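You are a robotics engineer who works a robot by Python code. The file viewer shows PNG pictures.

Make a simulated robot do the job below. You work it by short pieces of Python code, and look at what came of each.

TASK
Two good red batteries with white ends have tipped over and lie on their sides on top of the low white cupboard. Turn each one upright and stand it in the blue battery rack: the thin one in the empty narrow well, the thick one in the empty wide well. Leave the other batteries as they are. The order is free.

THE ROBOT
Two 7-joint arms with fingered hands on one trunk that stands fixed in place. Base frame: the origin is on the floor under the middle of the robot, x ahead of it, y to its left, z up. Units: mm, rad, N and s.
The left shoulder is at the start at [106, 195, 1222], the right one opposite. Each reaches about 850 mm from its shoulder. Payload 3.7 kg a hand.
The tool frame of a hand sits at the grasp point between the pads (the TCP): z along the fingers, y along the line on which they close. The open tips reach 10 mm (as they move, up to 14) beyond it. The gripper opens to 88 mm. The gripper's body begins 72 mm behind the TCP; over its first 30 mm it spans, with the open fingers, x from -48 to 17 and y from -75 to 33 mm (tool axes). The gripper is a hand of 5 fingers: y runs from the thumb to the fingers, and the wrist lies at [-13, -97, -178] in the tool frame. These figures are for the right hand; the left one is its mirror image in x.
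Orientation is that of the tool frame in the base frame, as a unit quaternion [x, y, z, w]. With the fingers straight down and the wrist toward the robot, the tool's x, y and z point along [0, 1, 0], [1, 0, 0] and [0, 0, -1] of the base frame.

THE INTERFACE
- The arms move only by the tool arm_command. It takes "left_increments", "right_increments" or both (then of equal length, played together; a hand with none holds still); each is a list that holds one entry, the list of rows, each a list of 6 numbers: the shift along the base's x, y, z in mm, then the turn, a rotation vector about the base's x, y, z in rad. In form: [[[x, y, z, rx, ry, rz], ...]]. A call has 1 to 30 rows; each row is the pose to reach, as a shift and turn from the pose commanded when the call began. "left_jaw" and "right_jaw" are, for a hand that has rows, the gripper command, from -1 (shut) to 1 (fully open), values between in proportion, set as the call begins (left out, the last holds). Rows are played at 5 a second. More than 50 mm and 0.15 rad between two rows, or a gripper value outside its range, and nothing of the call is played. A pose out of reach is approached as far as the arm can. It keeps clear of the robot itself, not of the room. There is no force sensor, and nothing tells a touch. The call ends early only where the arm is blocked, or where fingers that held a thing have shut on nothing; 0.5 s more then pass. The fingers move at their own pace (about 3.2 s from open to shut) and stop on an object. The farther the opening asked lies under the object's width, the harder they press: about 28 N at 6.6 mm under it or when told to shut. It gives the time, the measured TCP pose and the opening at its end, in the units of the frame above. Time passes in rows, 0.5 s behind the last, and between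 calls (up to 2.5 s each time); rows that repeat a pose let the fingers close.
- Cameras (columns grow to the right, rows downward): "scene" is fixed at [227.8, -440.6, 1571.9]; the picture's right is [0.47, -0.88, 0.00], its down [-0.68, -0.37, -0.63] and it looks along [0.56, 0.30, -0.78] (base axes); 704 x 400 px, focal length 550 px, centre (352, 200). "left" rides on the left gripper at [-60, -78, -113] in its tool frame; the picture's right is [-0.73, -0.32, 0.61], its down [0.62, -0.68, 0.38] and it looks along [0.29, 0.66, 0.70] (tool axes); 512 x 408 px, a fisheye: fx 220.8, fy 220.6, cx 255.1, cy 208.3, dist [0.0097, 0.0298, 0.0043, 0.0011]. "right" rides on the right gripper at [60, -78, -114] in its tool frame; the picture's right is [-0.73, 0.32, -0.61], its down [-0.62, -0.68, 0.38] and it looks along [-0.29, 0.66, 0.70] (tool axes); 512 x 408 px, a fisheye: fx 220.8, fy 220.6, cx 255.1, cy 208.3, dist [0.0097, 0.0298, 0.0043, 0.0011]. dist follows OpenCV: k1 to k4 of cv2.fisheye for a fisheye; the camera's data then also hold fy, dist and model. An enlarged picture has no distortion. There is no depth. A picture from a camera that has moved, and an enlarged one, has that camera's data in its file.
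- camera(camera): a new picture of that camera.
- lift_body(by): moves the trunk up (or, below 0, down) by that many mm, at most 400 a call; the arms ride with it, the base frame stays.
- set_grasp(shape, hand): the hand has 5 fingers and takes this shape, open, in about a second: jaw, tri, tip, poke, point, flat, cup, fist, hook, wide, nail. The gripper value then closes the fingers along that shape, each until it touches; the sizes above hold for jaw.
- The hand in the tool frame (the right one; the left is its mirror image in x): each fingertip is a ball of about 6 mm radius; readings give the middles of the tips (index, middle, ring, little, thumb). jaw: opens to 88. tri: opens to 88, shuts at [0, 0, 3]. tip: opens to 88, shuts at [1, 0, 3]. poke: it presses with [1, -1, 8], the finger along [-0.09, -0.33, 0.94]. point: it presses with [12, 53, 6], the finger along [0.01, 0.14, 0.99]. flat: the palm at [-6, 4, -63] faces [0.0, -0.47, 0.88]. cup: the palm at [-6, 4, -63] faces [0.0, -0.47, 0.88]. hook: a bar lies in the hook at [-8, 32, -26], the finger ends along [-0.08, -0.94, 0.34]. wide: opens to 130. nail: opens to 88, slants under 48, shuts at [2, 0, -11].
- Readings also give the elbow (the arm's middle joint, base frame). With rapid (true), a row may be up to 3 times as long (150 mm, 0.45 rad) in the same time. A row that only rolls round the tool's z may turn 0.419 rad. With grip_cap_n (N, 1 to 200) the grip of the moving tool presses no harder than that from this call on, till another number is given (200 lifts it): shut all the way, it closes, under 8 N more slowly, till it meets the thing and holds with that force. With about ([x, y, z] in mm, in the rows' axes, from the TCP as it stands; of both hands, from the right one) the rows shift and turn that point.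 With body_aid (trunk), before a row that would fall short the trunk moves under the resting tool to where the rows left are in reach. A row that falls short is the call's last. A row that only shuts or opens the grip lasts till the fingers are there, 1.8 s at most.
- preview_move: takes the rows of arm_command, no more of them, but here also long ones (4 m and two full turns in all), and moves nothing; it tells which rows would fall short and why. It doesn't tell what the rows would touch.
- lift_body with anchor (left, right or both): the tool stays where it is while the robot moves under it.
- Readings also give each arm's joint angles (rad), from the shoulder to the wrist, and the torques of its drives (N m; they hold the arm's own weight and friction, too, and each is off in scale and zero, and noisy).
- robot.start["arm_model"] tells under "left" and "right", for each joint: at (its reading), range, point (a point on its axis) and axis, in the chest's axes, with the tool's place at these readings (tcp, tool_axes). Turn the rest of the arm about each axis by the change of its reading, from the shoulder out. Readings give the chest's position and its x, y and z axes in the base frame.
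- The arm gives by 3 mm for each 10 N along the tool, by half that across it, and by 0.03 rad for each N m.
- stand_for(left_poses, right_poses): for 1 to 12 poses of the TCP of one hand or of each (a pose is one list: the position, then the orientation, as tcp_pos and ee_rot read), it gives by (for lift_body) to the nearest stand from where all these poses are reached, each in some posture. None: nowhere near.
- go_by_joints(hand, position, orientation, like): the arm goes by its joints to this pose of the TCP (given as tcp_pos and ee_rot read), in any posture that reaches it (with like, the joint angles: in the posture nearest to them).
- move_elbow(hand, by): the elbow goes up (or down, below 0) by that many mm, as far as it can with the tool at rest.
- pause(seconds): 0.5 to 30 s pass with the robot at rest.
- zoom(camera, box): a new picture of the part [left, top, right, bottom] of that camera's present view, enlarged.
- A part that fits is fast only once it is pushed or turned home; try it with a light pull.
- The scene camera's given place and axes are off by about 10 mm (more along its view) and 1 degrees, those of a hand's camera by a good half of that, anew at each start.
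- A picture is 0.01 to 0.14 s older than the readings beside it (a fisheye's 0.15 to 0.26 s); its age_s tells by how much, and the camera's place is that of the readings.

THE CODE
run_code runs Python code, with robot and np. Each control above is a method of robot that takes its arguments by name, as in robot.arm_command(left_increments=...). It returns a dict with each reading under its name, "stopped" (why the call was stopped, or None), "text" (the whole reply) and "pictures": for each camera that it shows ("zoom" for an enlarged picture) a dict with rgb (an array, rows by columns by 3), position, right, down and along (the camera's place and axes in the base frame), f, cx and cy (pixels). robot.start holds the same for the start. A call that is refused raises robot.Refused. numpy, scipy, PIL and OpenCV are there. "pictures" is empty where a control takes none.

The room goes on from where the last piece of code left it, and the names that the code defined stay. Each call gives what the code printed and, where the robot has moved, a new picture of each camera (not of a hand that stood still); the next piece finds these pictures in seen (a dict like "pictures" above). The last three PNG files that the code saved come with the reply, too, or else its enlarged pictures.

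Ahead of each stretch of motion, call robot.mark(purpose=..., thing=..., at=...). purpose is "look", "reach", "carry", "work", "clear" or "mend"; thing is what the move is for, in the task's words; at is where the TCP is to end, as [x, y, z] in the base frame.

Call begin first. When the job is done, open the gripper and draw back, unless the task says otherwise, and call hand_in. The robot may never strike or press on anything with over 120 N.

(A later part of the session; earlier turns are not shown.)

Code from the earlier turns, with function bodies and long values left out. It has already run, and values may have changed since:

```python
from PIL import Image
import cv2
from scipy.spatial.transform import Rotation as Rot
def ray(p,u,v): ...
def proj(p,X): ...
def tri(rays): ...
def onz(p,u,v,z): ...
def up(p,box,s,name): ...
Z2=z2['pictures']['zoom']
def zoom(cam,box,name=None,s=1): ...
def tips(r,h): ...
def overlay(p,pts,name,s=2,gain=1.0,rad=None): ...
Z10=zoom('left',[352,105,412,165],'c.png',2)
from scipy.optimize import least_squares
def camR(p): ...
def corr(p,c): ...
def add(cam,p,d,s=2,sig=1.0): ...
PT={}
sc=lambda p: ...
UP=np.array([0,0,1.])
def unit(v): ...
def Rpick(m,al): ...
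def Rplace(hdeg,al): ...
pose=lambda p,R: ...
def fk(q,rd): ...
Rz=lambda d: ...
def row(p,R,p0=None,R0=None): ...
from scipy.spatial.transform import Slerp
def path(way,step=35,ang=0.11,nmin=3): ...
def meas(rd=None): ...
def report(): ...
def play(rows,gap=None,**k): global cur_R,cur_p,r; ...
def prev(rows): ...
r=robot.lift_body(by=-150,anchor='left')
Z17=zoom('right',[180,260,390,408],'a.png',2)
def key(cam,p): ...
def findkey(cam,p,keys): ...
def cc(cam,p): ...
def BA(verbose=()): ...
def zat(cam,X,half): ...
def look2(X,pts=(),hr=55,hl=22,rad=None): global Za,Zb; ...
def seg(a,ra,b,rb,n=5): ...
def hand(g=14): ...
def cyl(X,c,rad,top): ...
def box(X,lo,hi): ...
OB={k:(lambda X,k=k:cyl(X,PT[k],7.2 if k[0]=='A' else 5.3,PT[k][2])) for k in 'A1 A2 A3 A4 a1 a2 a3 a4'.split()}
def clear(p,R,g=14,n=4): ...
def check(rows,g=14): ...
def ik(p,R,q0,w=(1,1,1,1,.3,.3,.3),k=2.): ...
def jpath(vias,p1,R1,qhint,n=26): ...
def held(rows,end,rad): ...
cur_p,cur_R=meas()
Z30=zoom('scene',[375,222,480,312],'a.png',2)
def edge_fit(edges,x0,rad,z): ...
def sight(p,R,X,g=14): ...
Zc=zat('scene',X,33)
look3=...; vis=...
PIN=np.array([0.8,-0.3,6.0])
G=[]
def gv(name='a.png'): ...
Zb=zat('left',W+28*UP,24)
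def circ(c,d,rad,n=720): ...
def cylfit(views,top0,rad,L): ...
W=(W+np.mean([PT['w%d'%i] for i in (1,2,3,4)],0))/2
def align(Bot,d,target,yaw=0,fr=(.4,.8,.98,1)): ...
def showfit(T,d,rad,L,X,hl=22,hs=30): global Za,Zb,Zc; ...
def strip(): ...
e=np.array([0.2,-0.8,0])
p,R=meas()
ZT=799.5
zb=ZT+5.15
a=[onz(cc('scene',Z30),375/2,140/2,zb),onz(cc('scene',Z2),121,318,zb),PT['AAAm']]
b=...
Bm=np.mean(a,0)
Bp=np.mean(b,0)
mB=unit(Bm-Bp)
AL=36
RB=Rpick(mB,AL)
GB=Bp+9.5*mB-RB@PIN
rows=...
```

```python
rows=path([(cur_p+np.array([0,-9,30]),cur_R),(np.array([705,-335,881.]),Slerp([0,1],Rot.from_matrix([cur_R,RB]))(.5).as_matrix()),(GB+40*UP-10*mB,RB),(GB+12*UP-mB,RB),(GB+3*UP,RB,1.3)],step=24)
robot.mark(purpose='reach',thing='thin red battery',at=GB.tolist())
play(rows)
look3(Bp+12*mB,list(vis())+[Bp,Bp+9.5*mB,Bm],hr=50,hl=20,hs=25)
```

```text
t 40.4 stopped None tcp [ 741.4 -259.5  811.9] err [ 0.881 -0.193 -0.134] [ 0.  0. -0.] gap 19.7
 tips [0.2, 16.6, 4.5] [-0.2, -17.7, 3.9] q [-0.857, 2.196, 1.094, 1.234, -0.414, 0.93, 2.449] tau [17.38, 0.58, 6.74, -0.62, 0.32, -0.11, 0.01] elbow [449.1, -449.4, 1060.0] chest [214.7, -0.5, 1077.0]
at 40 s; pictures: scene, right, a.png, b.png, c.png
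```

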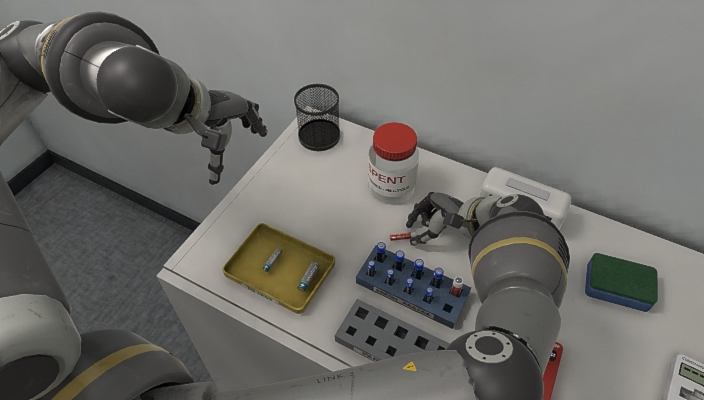

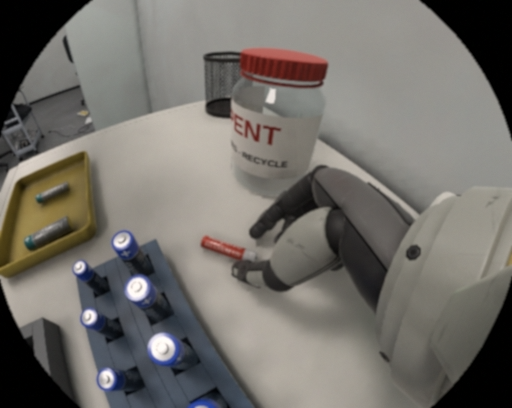

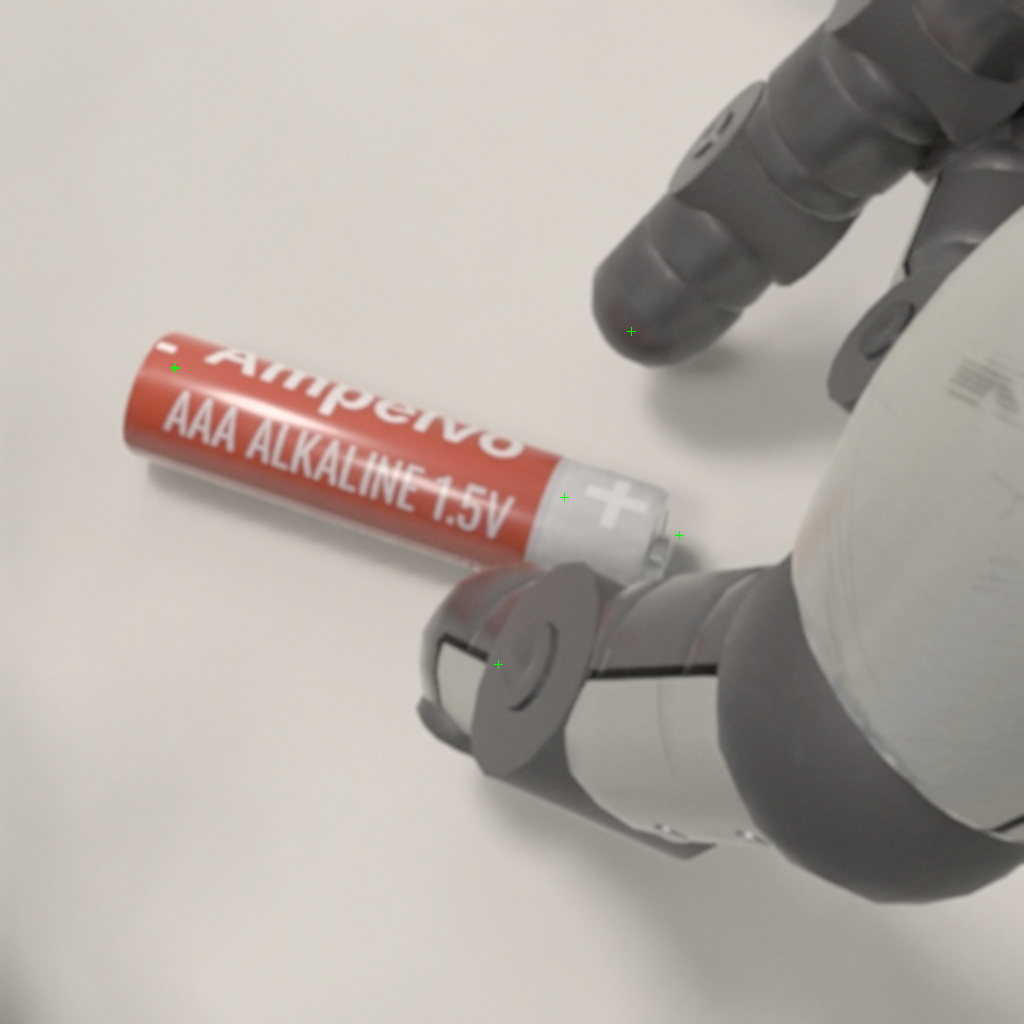

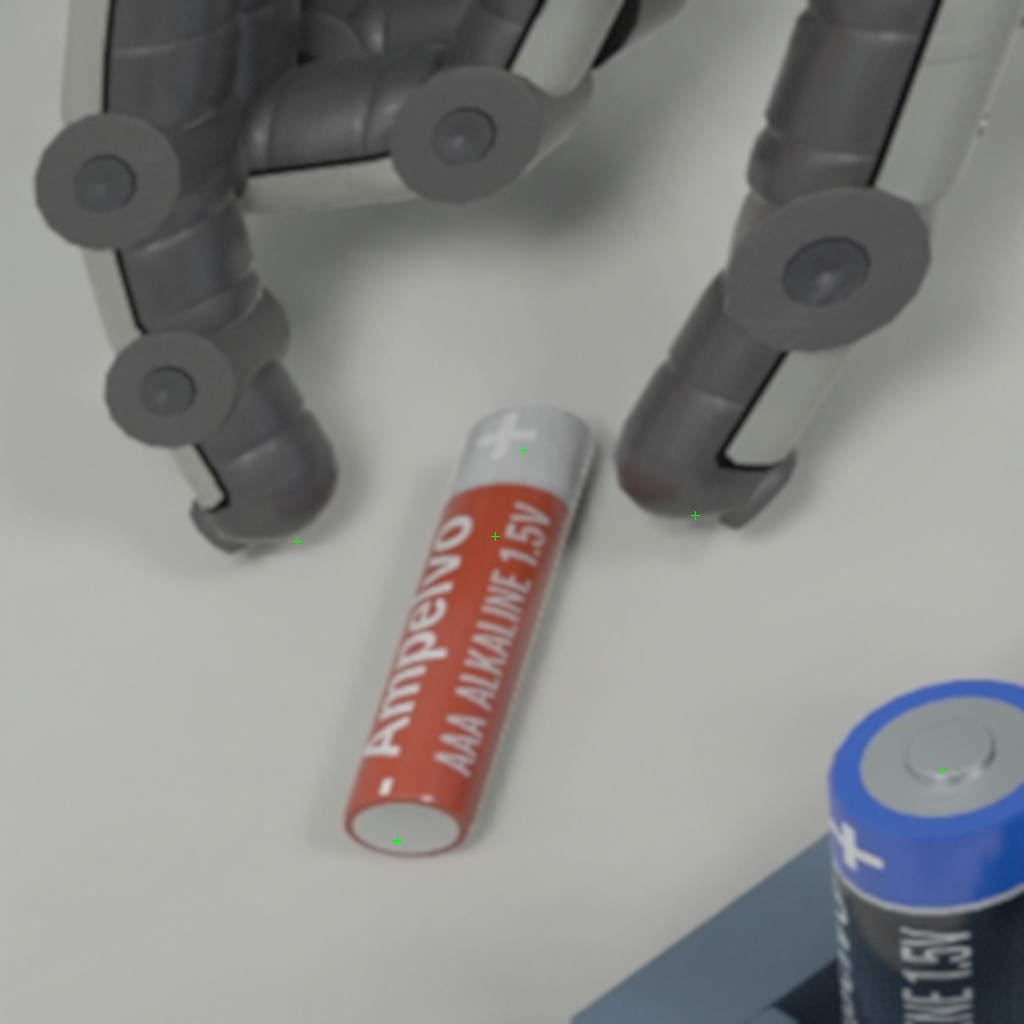

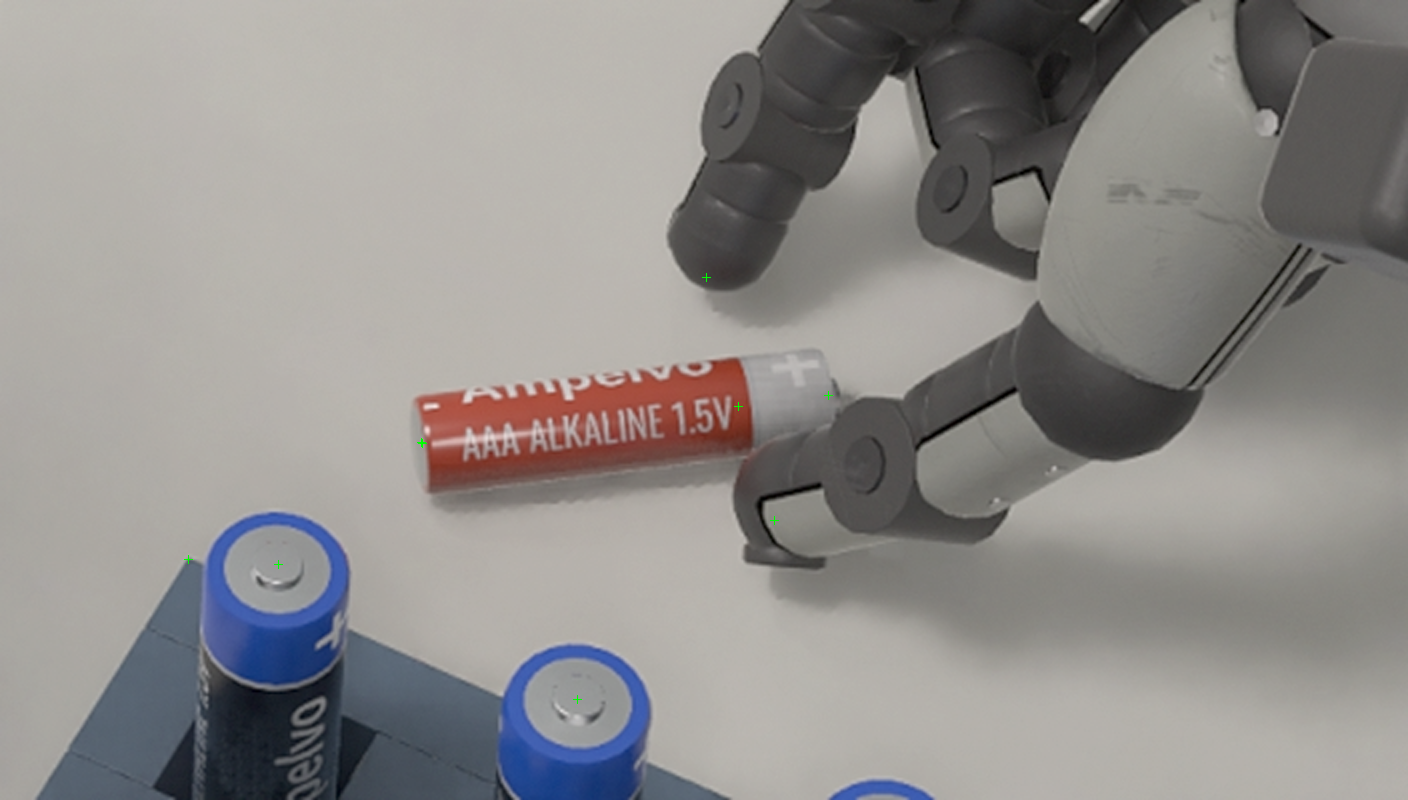

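```python
def balls(l,s,shl):
    for a,b in zip(l,s):
        X,e=tri([ray(cc('left',Zb),(a[0]+shl[0])/2,(a[1]+shl[1])/2),ray(cc('scene',Zc),b[0]/2,b[1]/2)]);print((X-Bp)@mB,(X-Bp)@RB[:,1],X[2]-zb,e)
balls([(278,480),(685,455)],[(725,238),(790,495)],(-8,14))
tg=GB-1.2*RB[:,1]-0.2*UP
play([row(tg,RB)]*2,gap=16)
look3(Bp+12*mB,[Bp,Bp+9.5*mB,Bm],hr=50,hl=20,hs=25)
```

```text
7.411095213374681 18.36981882449489 5.005809246594367 [0.4, 0.4]
7.025284843163593 -14.097550840357485 4.512051248798343 [0.6, 0.6]
t 41.3 stopped None tcp [ 739.3 -260.1  808.9] err [-0.254 -0.079  0.066] [ 0.  0. -0.] gap 17.2
 tips [-0.4, 11.8, 2.7] [1.4, -14.8, 2.0] q [-0.86, 2.194, 1.094, 1.232, -0.41, 0.93, 2.443] tau [15.92, 1.75, 6.2, -0.65, 0.15, -0.06, -0.02] elbow [448.4, -450.7, 1061.4] chest [213.1, 0.6, 1075.5]
at 41 s; pictures: scene, a.png, b.png, c.png
```

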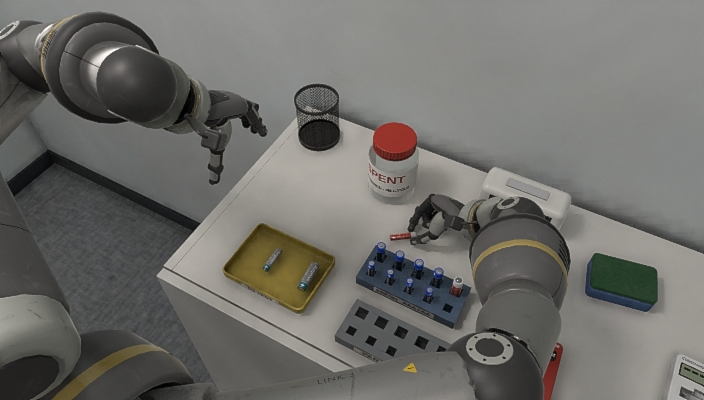

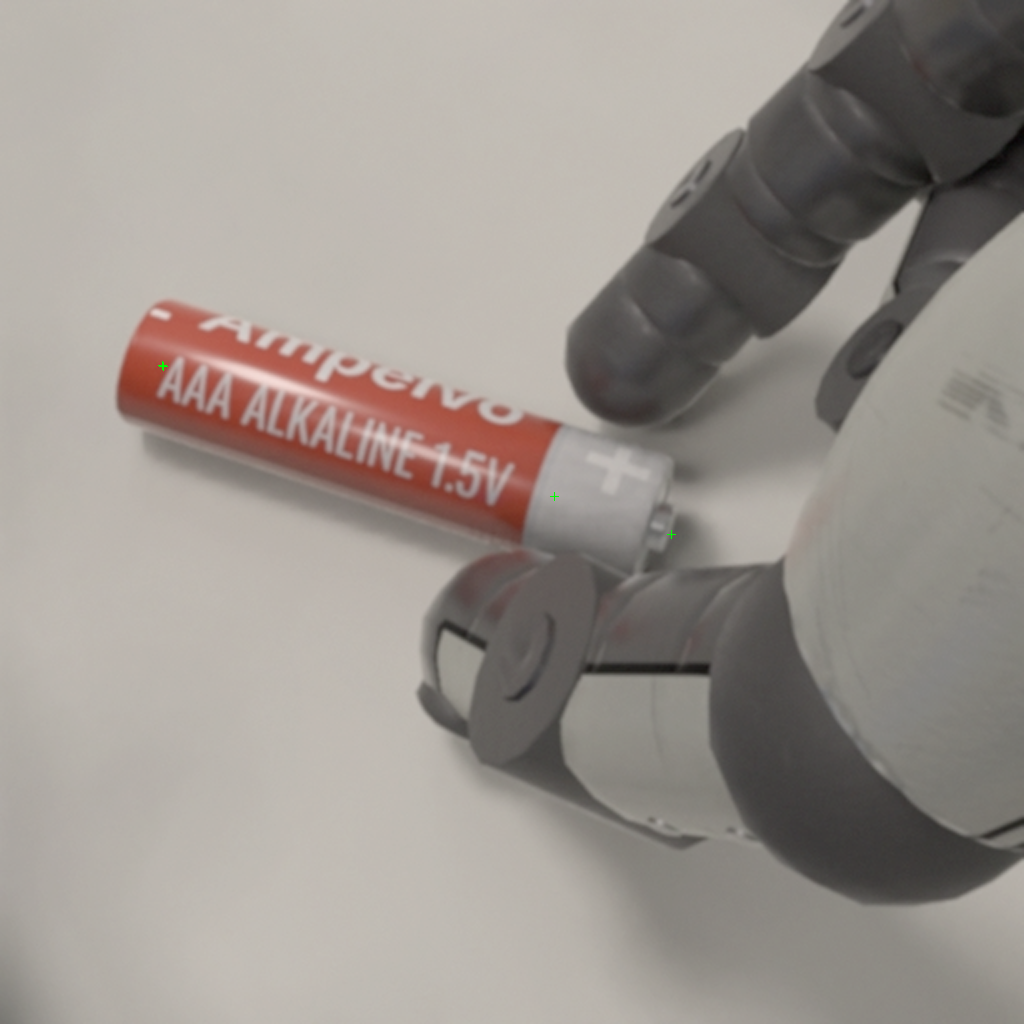

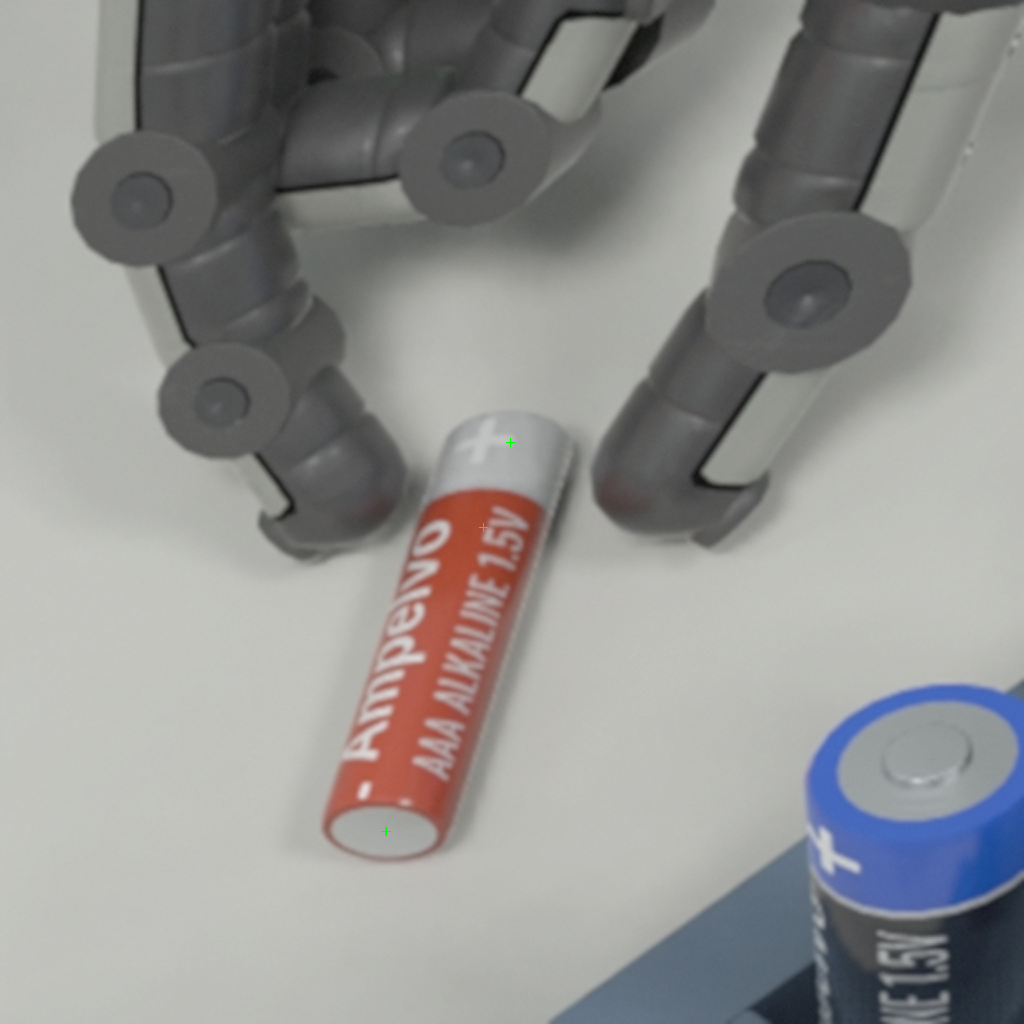

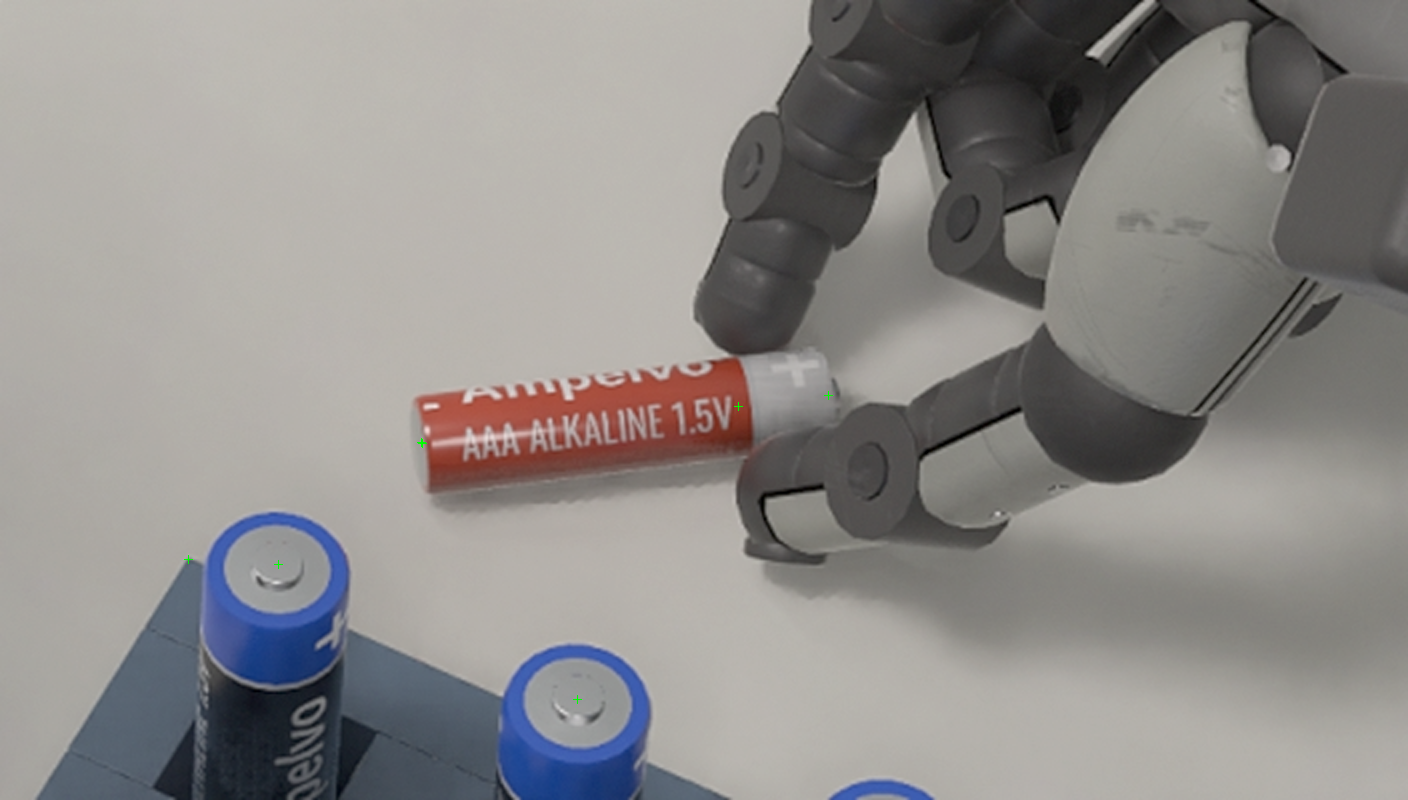

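```python
balls([(345,488),(660,472),(708,546),(310,560)],[(752,298),(792,493),(748,550),(697,315)],(1,-1))
```

```text
5.798297645818678 11.85909175064397 2.3319466367929635 [0.0, 0.0]
6.780127863739649 -13.44270000129917 3.1749757886220777 [0.2, 0.2]
12.183794520996933 -17.791318582346513 -0.3411545958957731 [0.2, 0.2]
10.807733993712885 13.998143414543145 -2.2741516199115495 [0.3, 0.3]
at 41 s; pictures: none, as the robot has not moved
```

```python
tg=cur_p+2.8*mB+0.5*RB[:,1]-2.4*UP
play([row(tg+1.3*UP,RB),row(tg,RB)])
play([[0]*6],gap=0,grip_cap_n=3);gv('d.png')
look3(Bp+12*mB,[Bp,Bp+9.5*mB,Bm],hr=50,hl=20,hs=25)
```

```text
t 42.2 stopped None tcp [ 739.1 -257.4  810.1] err [0.81  0.073 3.666] [ 0.001 -0.002 -0.001] gap 16.1
 tips [1.6, 13.3, 3.0] [1.4, -14.8, 2.0] q [-0.859, 2.196, 1.091, 1.239, -0.41, 0.923, 2.445] tau [12.88, 2.99, 3.94, 0.12, -0.22, 0.04, -0.11] elbow [447.9, -451.1, 1062.7] chest [212.6, 0.7, 1075.7]
t 43.4 stopped None tcp [ 738.9 -257.1  809.8] err [0.61  0.373 3.366] [ 0.003 -0.003 -0.002] gap 6.5
 tips [0.8, 8.1, 2.4] [2.3, -11.5, 2.7] q [-0.859, 2.194, 1.093, 1.241, -0.408, 0.922, 2.443] tau [13.22, 1.84, 4.26, -0.54, -0.22, -0.07, -0.1] elbow [446.8, -454.4, 1061.8] chest [212.7, 0.6, 1075.5]
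at 43 s; pictures: scene, right, a.png, b.png, c.png
```

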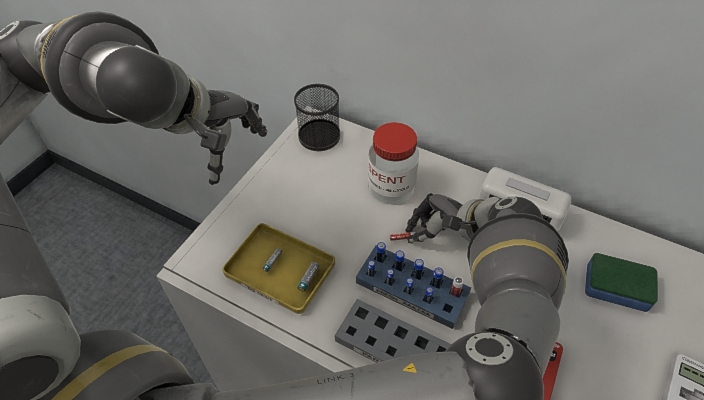

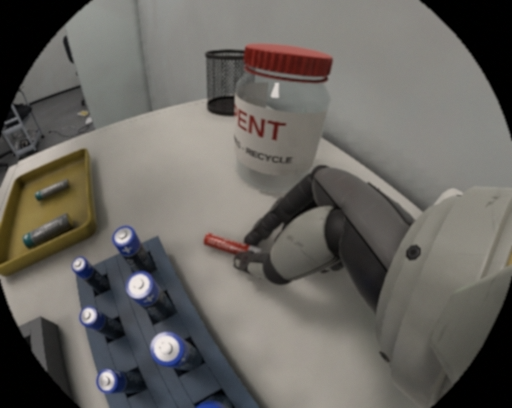

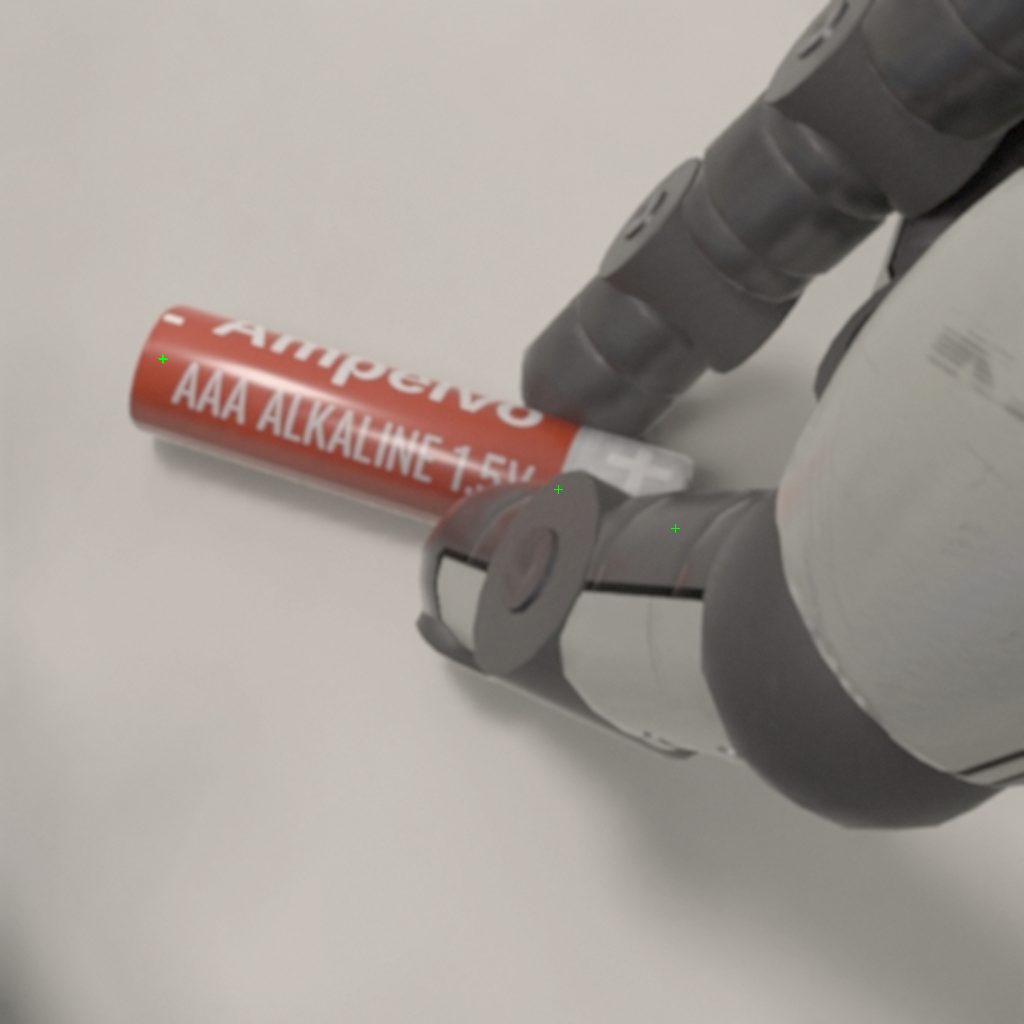

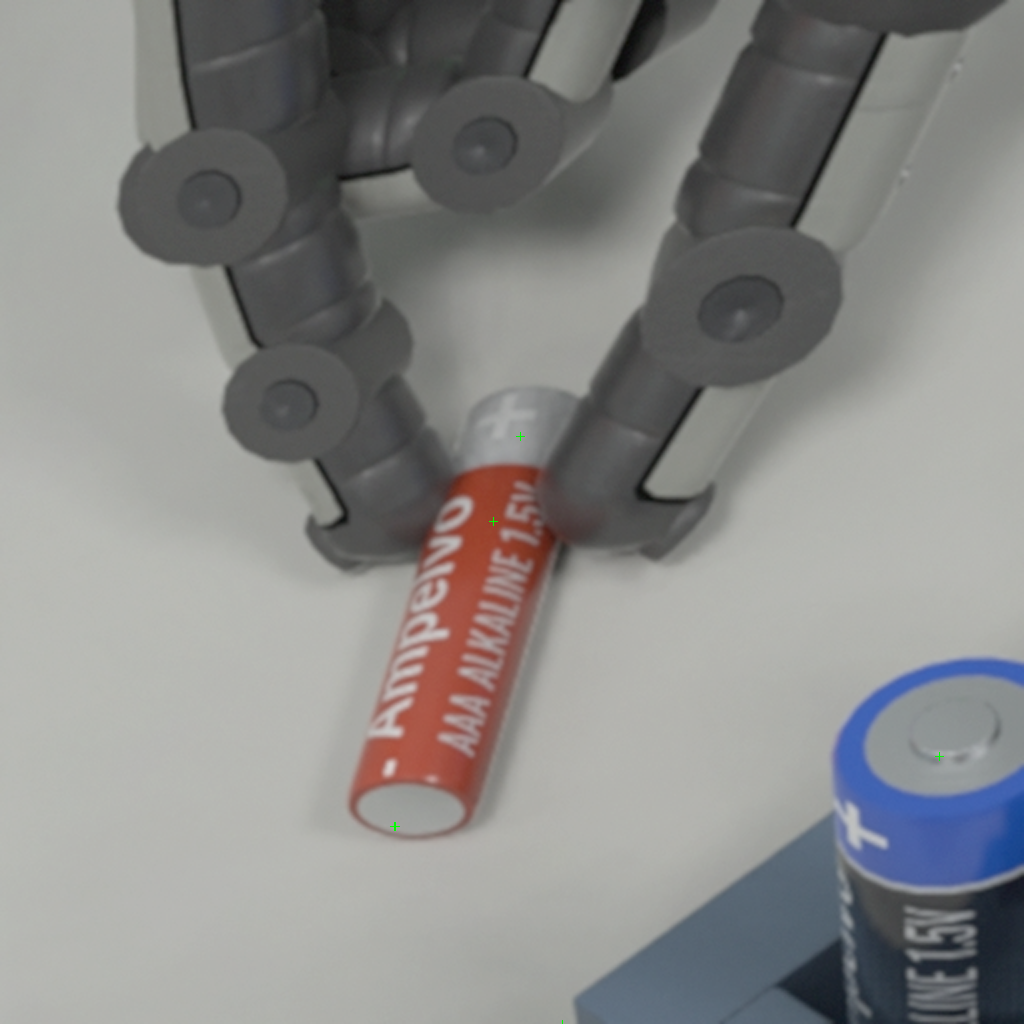

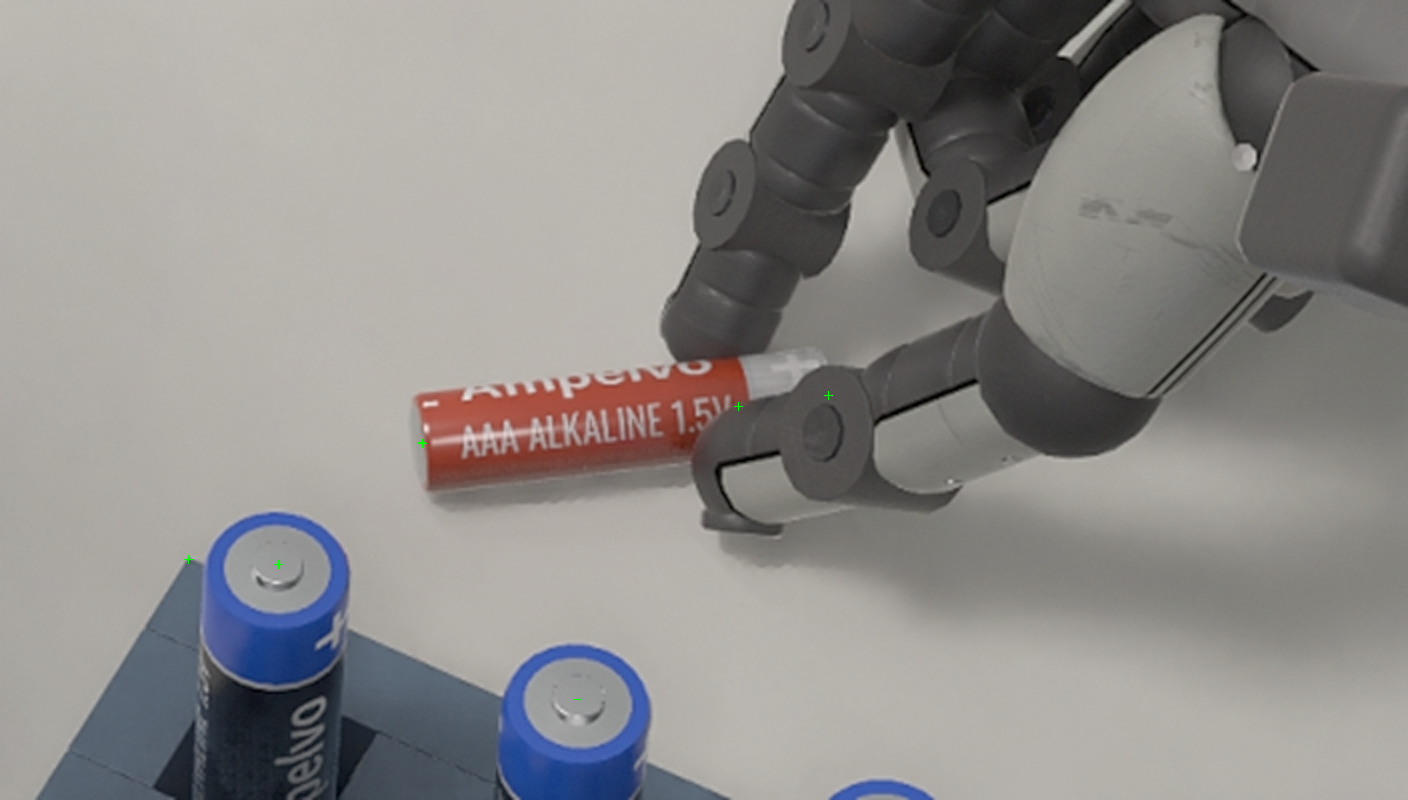

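```python
N=(PT['narrow']+np.mean([PT['n%d'%i] for i in (1,2,3,4)],0))/2
robot.mark(purpose='carry',thing='thin red battery',at=[N[0],N[1],839])
play(path([(cur_p+22*UP,RB)],step=8));gv('d.png')
look3(Bp+12*mB+18*UP,[Bp+18*UP,Bm+18*UP],hr=50,hl=20,hs=25)
def strip(n=2):
    im=np.concatenate([np.clip(255*(g[1]['rgb'][130:430,0:350]/255.)**.6,0,255).astype(np.uint8) for g in G[-n:]],1)
    Image.fromarray(cv2.resize(im,None,fx=2,fy=2,interpolation=cv2.INTER_CUBIC)).save('d.png')
strip()
```

```text
t 44.9 stopped None tcp [ 738.4 -257.4  828.4] err [ 0.11   0.073 -0.034] [ 0.003 -0.003 -0.002] gap 5.2
 tips [1.1, 7.9, 3.9] [0.1, -11.4, 3.1] q [-0.803, 2.18, 1.072, 1.276, -0.421, 0.929, 2.485] tau [16.7, 2.45, 7.17, -1.41, 0.36, -0.07, 0.02] elbow [445.8, -454.3, 1074.6] chest [213.4, 0.6, 1075.4]
at 45 s; pictures: scene, right, b.png, c.png, d.png
```

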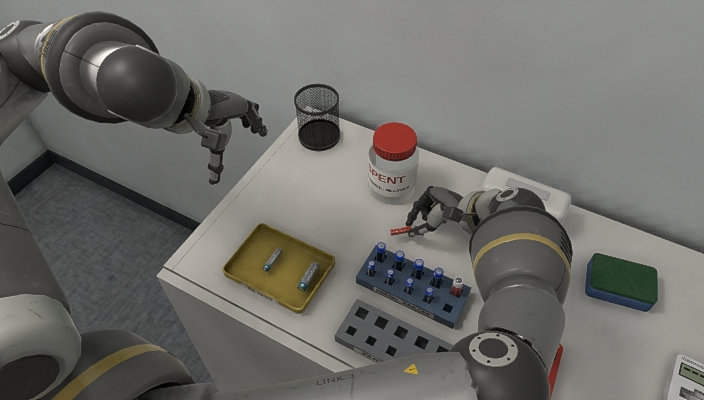

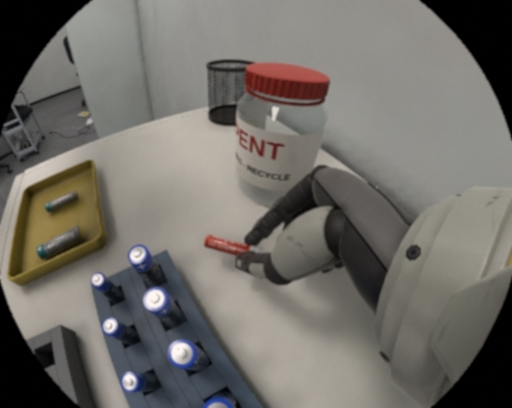

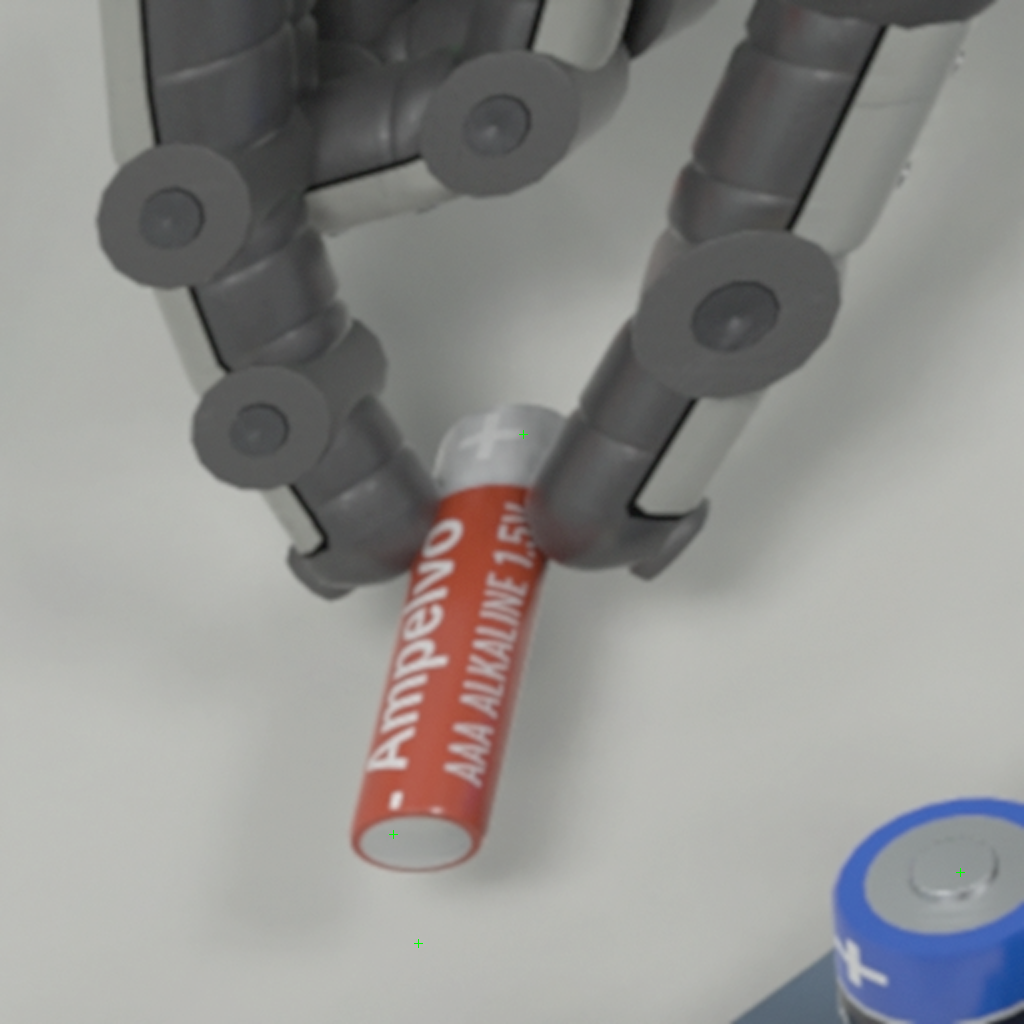

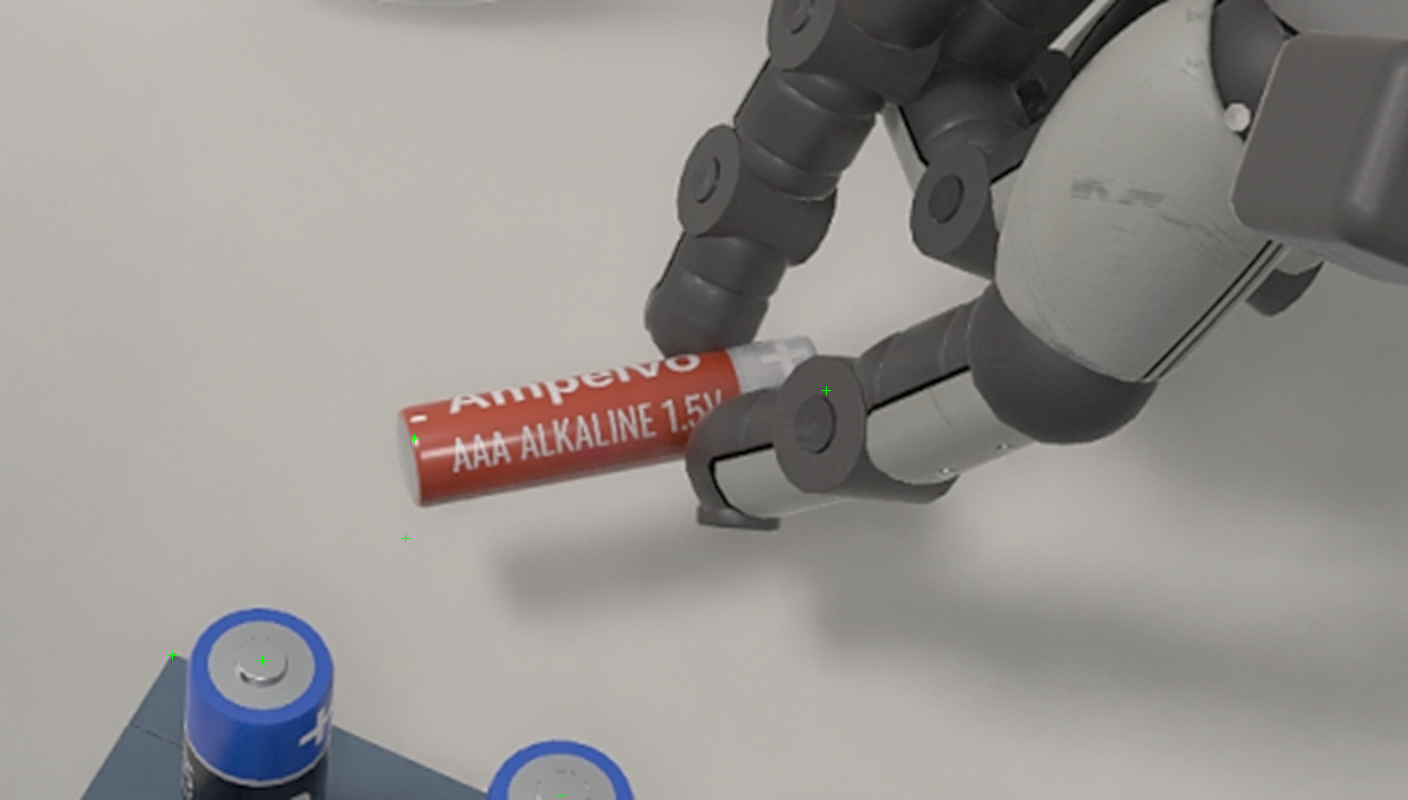

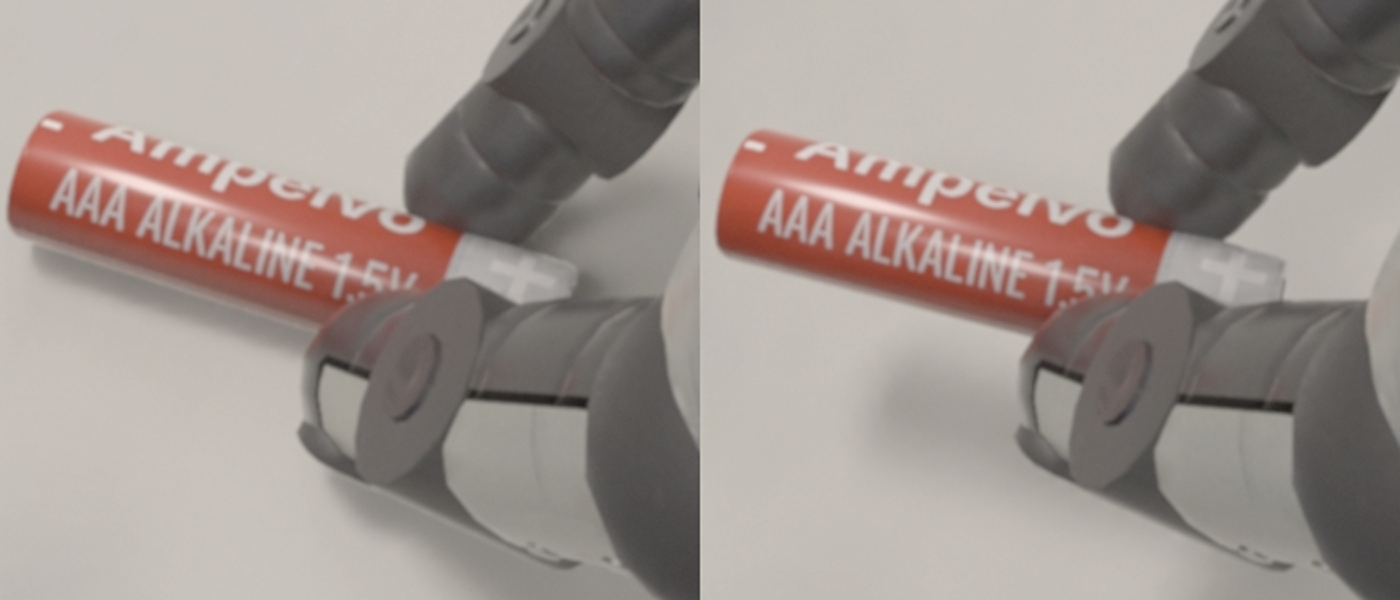

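```python
p,R=meas();gz=G[-1][1]
g2=lambda u,v:((u-700)/2,v/2+130)
ed=[('left',Zb,[((u+8)/2,(v+3)/2) for u,v in [(352,833),(432,520),(486,835),(546,570)]]),('scene',Zc,[(u/2,v/2) for u,v in [(402,407),(728,348),(423,506),(685,459)]]),('right',gz,[g2(*a) for a in [(762,129),(1168,231),(725,250),(1030,333)]])]
en=[('left',Zb,(427/2,844/2)),('scene',Zc,(410/2,456/2)),('right',gz,g2(743,190))]
def f(x):
    d=unit(mB+x[3]*RB[:,1]+x[4]*UP);out=[]
    lag=lambda cam:{'left':x[5],'scene':.4*x[5],'right':0}[cam]*UP
    for cam,z,pts in ed:
        for uv in pts:o,e=ray(cc(cam,z),*uv);out.append(abs((x[:3]-lag(cam)-o)@unit(np.cross(e,d)))-5.1)
    for cam,z,uv in en:o,e=ray(cc(cam,z),*uv);out+=list(np.cross(x[:3]-lag(cam)-o,e))
    return out+[(x[5]-1)/4]
s=least_squares(f,np.r_[Bm+18*UP,0,0,1]);print(s.x,s.fun.round(1))
END=R.T@(s.x[:3]-p);DT=R.T@unit(mB+s.x[3]*RB[:,1]+s.x[4]*UP);print(END,DT,np.degrees(np.arctan2(DT[2],DT[0])))
def Rpl(h):
    R=Rplace(h,AL);return Rot.from_rotvec(np.cross(R@DT,-UP)).as_matrix()@R
for h in (190,205,220,235,250):
    R=Rpl(h);P=np.array([N[0],N[1],802.8])-R@END
    print(h,P.round(),clear(P,R,18,3),sight(P+20*UP,R,N+4*UP,10),ik(P,R,np.array([-0.6,1.75,0.9,1.52,-0.3,1.19,0.30]))[0].round(2))
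```

```text
[ 715.594 -230.237  822.977   -0.046   -0.045    0.715] [-0.1 -0.3  0.  -0.3  0.2  0.1 -0.1  0.  -0.3 -0.2 -0.3 -0.2 -0.1  0.2 -0.1  0.2 -0.1  0.1 -0.2 -0.  -0.1 -0.1]
[25.45  -2.248 25.191] [ 0.781 -0.048  0.623] 38.57821331720578
190 [ 631. -365.  838.] [(5.5, 'idx', 'a4'), (6.7, 'thumb', 'rack'), (10.0, 'idx', 'rack')] [(-0.7, 'curl'), (4.9, 'idx'), (21.0, 'thumb')] [-0.59  1.47  0.94  1.88 -0.55  0.7   0.63]
205 [ 631. -366.  838.] [(6.7, 'thumb', 'rack'), (8.5, 'idx', 'a4'), (10.0, 'idx', 'rack')] [(-0.6, 'palm'), (6.8, 'idx'), (21.0, 'thumb')] [-0.58  1.59  0.91  1.69 -0.41  0.99  0.39]
220 [ 632. -367.  838.] [(6.7, 'thumb', 'rack'), (9.7, 'thumb', 'A5'), (10.0, 'idx', 'rack')] [(0.7, 'curl'), (7.4, 'idx'), (21.0, 'thumb')] [-0.61  1.74  0.89  1.5  -0.33  1.26  0.2 ]
235 [ 632. -367.  838.] [(6.4, 'thumb', 'A5'), (6.7, 'thumb', 'rack'), (10.0, 'idx', 'rack')] [(-5.0, 'idx'), (8.8, 'idx'), (21.0, 'thumb')] [-0.67  1.9   0.88  1.31 -0.31  1.52  0.03]
250 [ 633. -368.  838.] [(3.8, 'thumb', 'A5'), (6.7, 'thumb', 'rack'), (10.0, 'idx', 'rack')] [(-6.7, 'idx'), (10.8, 'idx'), (21.0, 'thumb')] [-0.74  2.05  0.89  1.12 -0.34  1.76 -0.14]
at 45 s; pictures: none, as the robot has not moved
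```

```python
RP=Rpl(212);PB=np.array([N[0],N[1],802.8])-RP@END
import io,contextlib
for n in range(17,29):
    with contextlib.redirect_stdout(io.StringIO()):
        rows=jpath([(.25,np.array([732,-290,872.])),(.62,np.array([682,-368,896.])),(.84,np.array([640,-372,886.]))],PB+24*UP,RP,[-0.6,1.66,0.9,1.6,-0.37,1.12,0.30],n=n)
    rv=Rot.from_rotvec(np.array(rows)[:,3:])
    if (rv[1:]*rv[:-1].inv()).magnitude().max()<.135:break
# ease into the last pose so the pictures show it settled
a,b=np.array(rows[-2]),np.array(rows[-1]);rows=rows[:-1]+[list(a+f*(b-a)) for f in (.7,.95,1)]
cl=[round(held([w],END,5.2)) for w in rows];print(n,cl);check(rows[::3],10)
if min(cl[:-4])>5 and prev(rows+[row(PB,RP)]):
    play([[float(v) for v in w] for w in rows]);gv('d.png')
    showfit(N+(7.8+43.2)*UP,-UP,5.15,43.2,N+22*UP,hl=17)
```

```text
20 [25, 26, 29, 32, 29, 28, 24, 20, 15, 10, 9, 5, 4, 4, 12, 17, 19, 12, 6, 3, 3, 3]
[ 738. -259.  832.] [(34.7, 'thumb', 'rack'), (39.6, 'idx', 'jar')]
[ 735. -277.  861.] [(42.7, 'thumb', 'A3'), (46.0, 'thumb', 'rack')]
[ 726. -307.  880.] [(43.7, 'thumb', 'A4'), (44.4, 'thumb', 'A3')]
[ 702. -351.  893.] [(33.1, 'thumb', 'A5'), (39.5, 'thumb', 'A4')]
[ 673. -369.  895.] [(26.8, 'thumb', 'A5'), (34.0, 'idx', 'A5')]
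[ 640. -372.  886.] [(23.6, 'thumb', 'A5'), (30.2, 'idx', 'A5')]
[ 631. -367.  865.] [(13.9, 'thumb', 'A5'), (17.9, 'idx', 'a4')]
[ 631. -366.  862.] [(12.8, 'thumb', 'A5'), (15.5, 'idx', 'a4')]
at 45 s; pictures: none, as the robot has not moved
```

```python
rows=jpath([(.25,np.array([732,-290,874.])),(.62,np.array([682,-370,905.])),(.84,np.array([640,-372,888.]))],PB+24*UP,RP,[-0.6,1.66,0.9,1.6,-0.37,1.12,0.30],n=20)
a,b=np.array(rows[-2]),np.array(rows[-1]);rows=rows[:-1]+[[float(v) for v in a+f*(b-a)] for f in (.7,.95,1)]
cl=[round(held([w],END,5.2)) for w in rows];print(cl)
if min(cl[:-4])>7 and prev(rows+[row(PB,RP)]):
    play(rows);gv('d.png')
    showfit(N+(7.8+43.2)*UP,-UP,5.15,43.2,N+22*UP,hl=17)
```

```text
q1 [-0.55  1.63  0.94  1.63 -0.41  1.15  0.39] 0.0
max step 18.691889289261823 0.1295330818624536
[25, 26, 29, 32, 29, 28, 25, 22, 19, 17, 16, 14, 12, 9, 13, 17, 19, 13, 6, 3, 3, 3]
23 every row is in reach
right fingertips at the last pose, as now bent (base frame): [[629.0, -357.0, 835.0], [608.0, -385.0, 871.0], [613.0, -386.0, 886.0], [616.0, -386.0, 896.0], [639.0, -373.0, 836.0]]
t 49.3 stopped None tcp [ 632.5 -365.6  861.8] err [ 1.174  0.531 -0.671] [ 0.    -0.001  0.005] gap 6.4
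 tips [1.2, 7.6, 2.6] [1.1, -10.6, 1.8] q [-0.826, 1.621, 1.232, 1.63, -0.436, 1.159, 0.401] tau [8.2, 2.77, 7.39, 0.2, 0.38, -0.01, -0.02] elbow [275.1, -527.4, 1054.4] chest [215.3, -0.2, 1074.2]
at 49 s; pictures: scene, right, a.png, b.png, c.png
```

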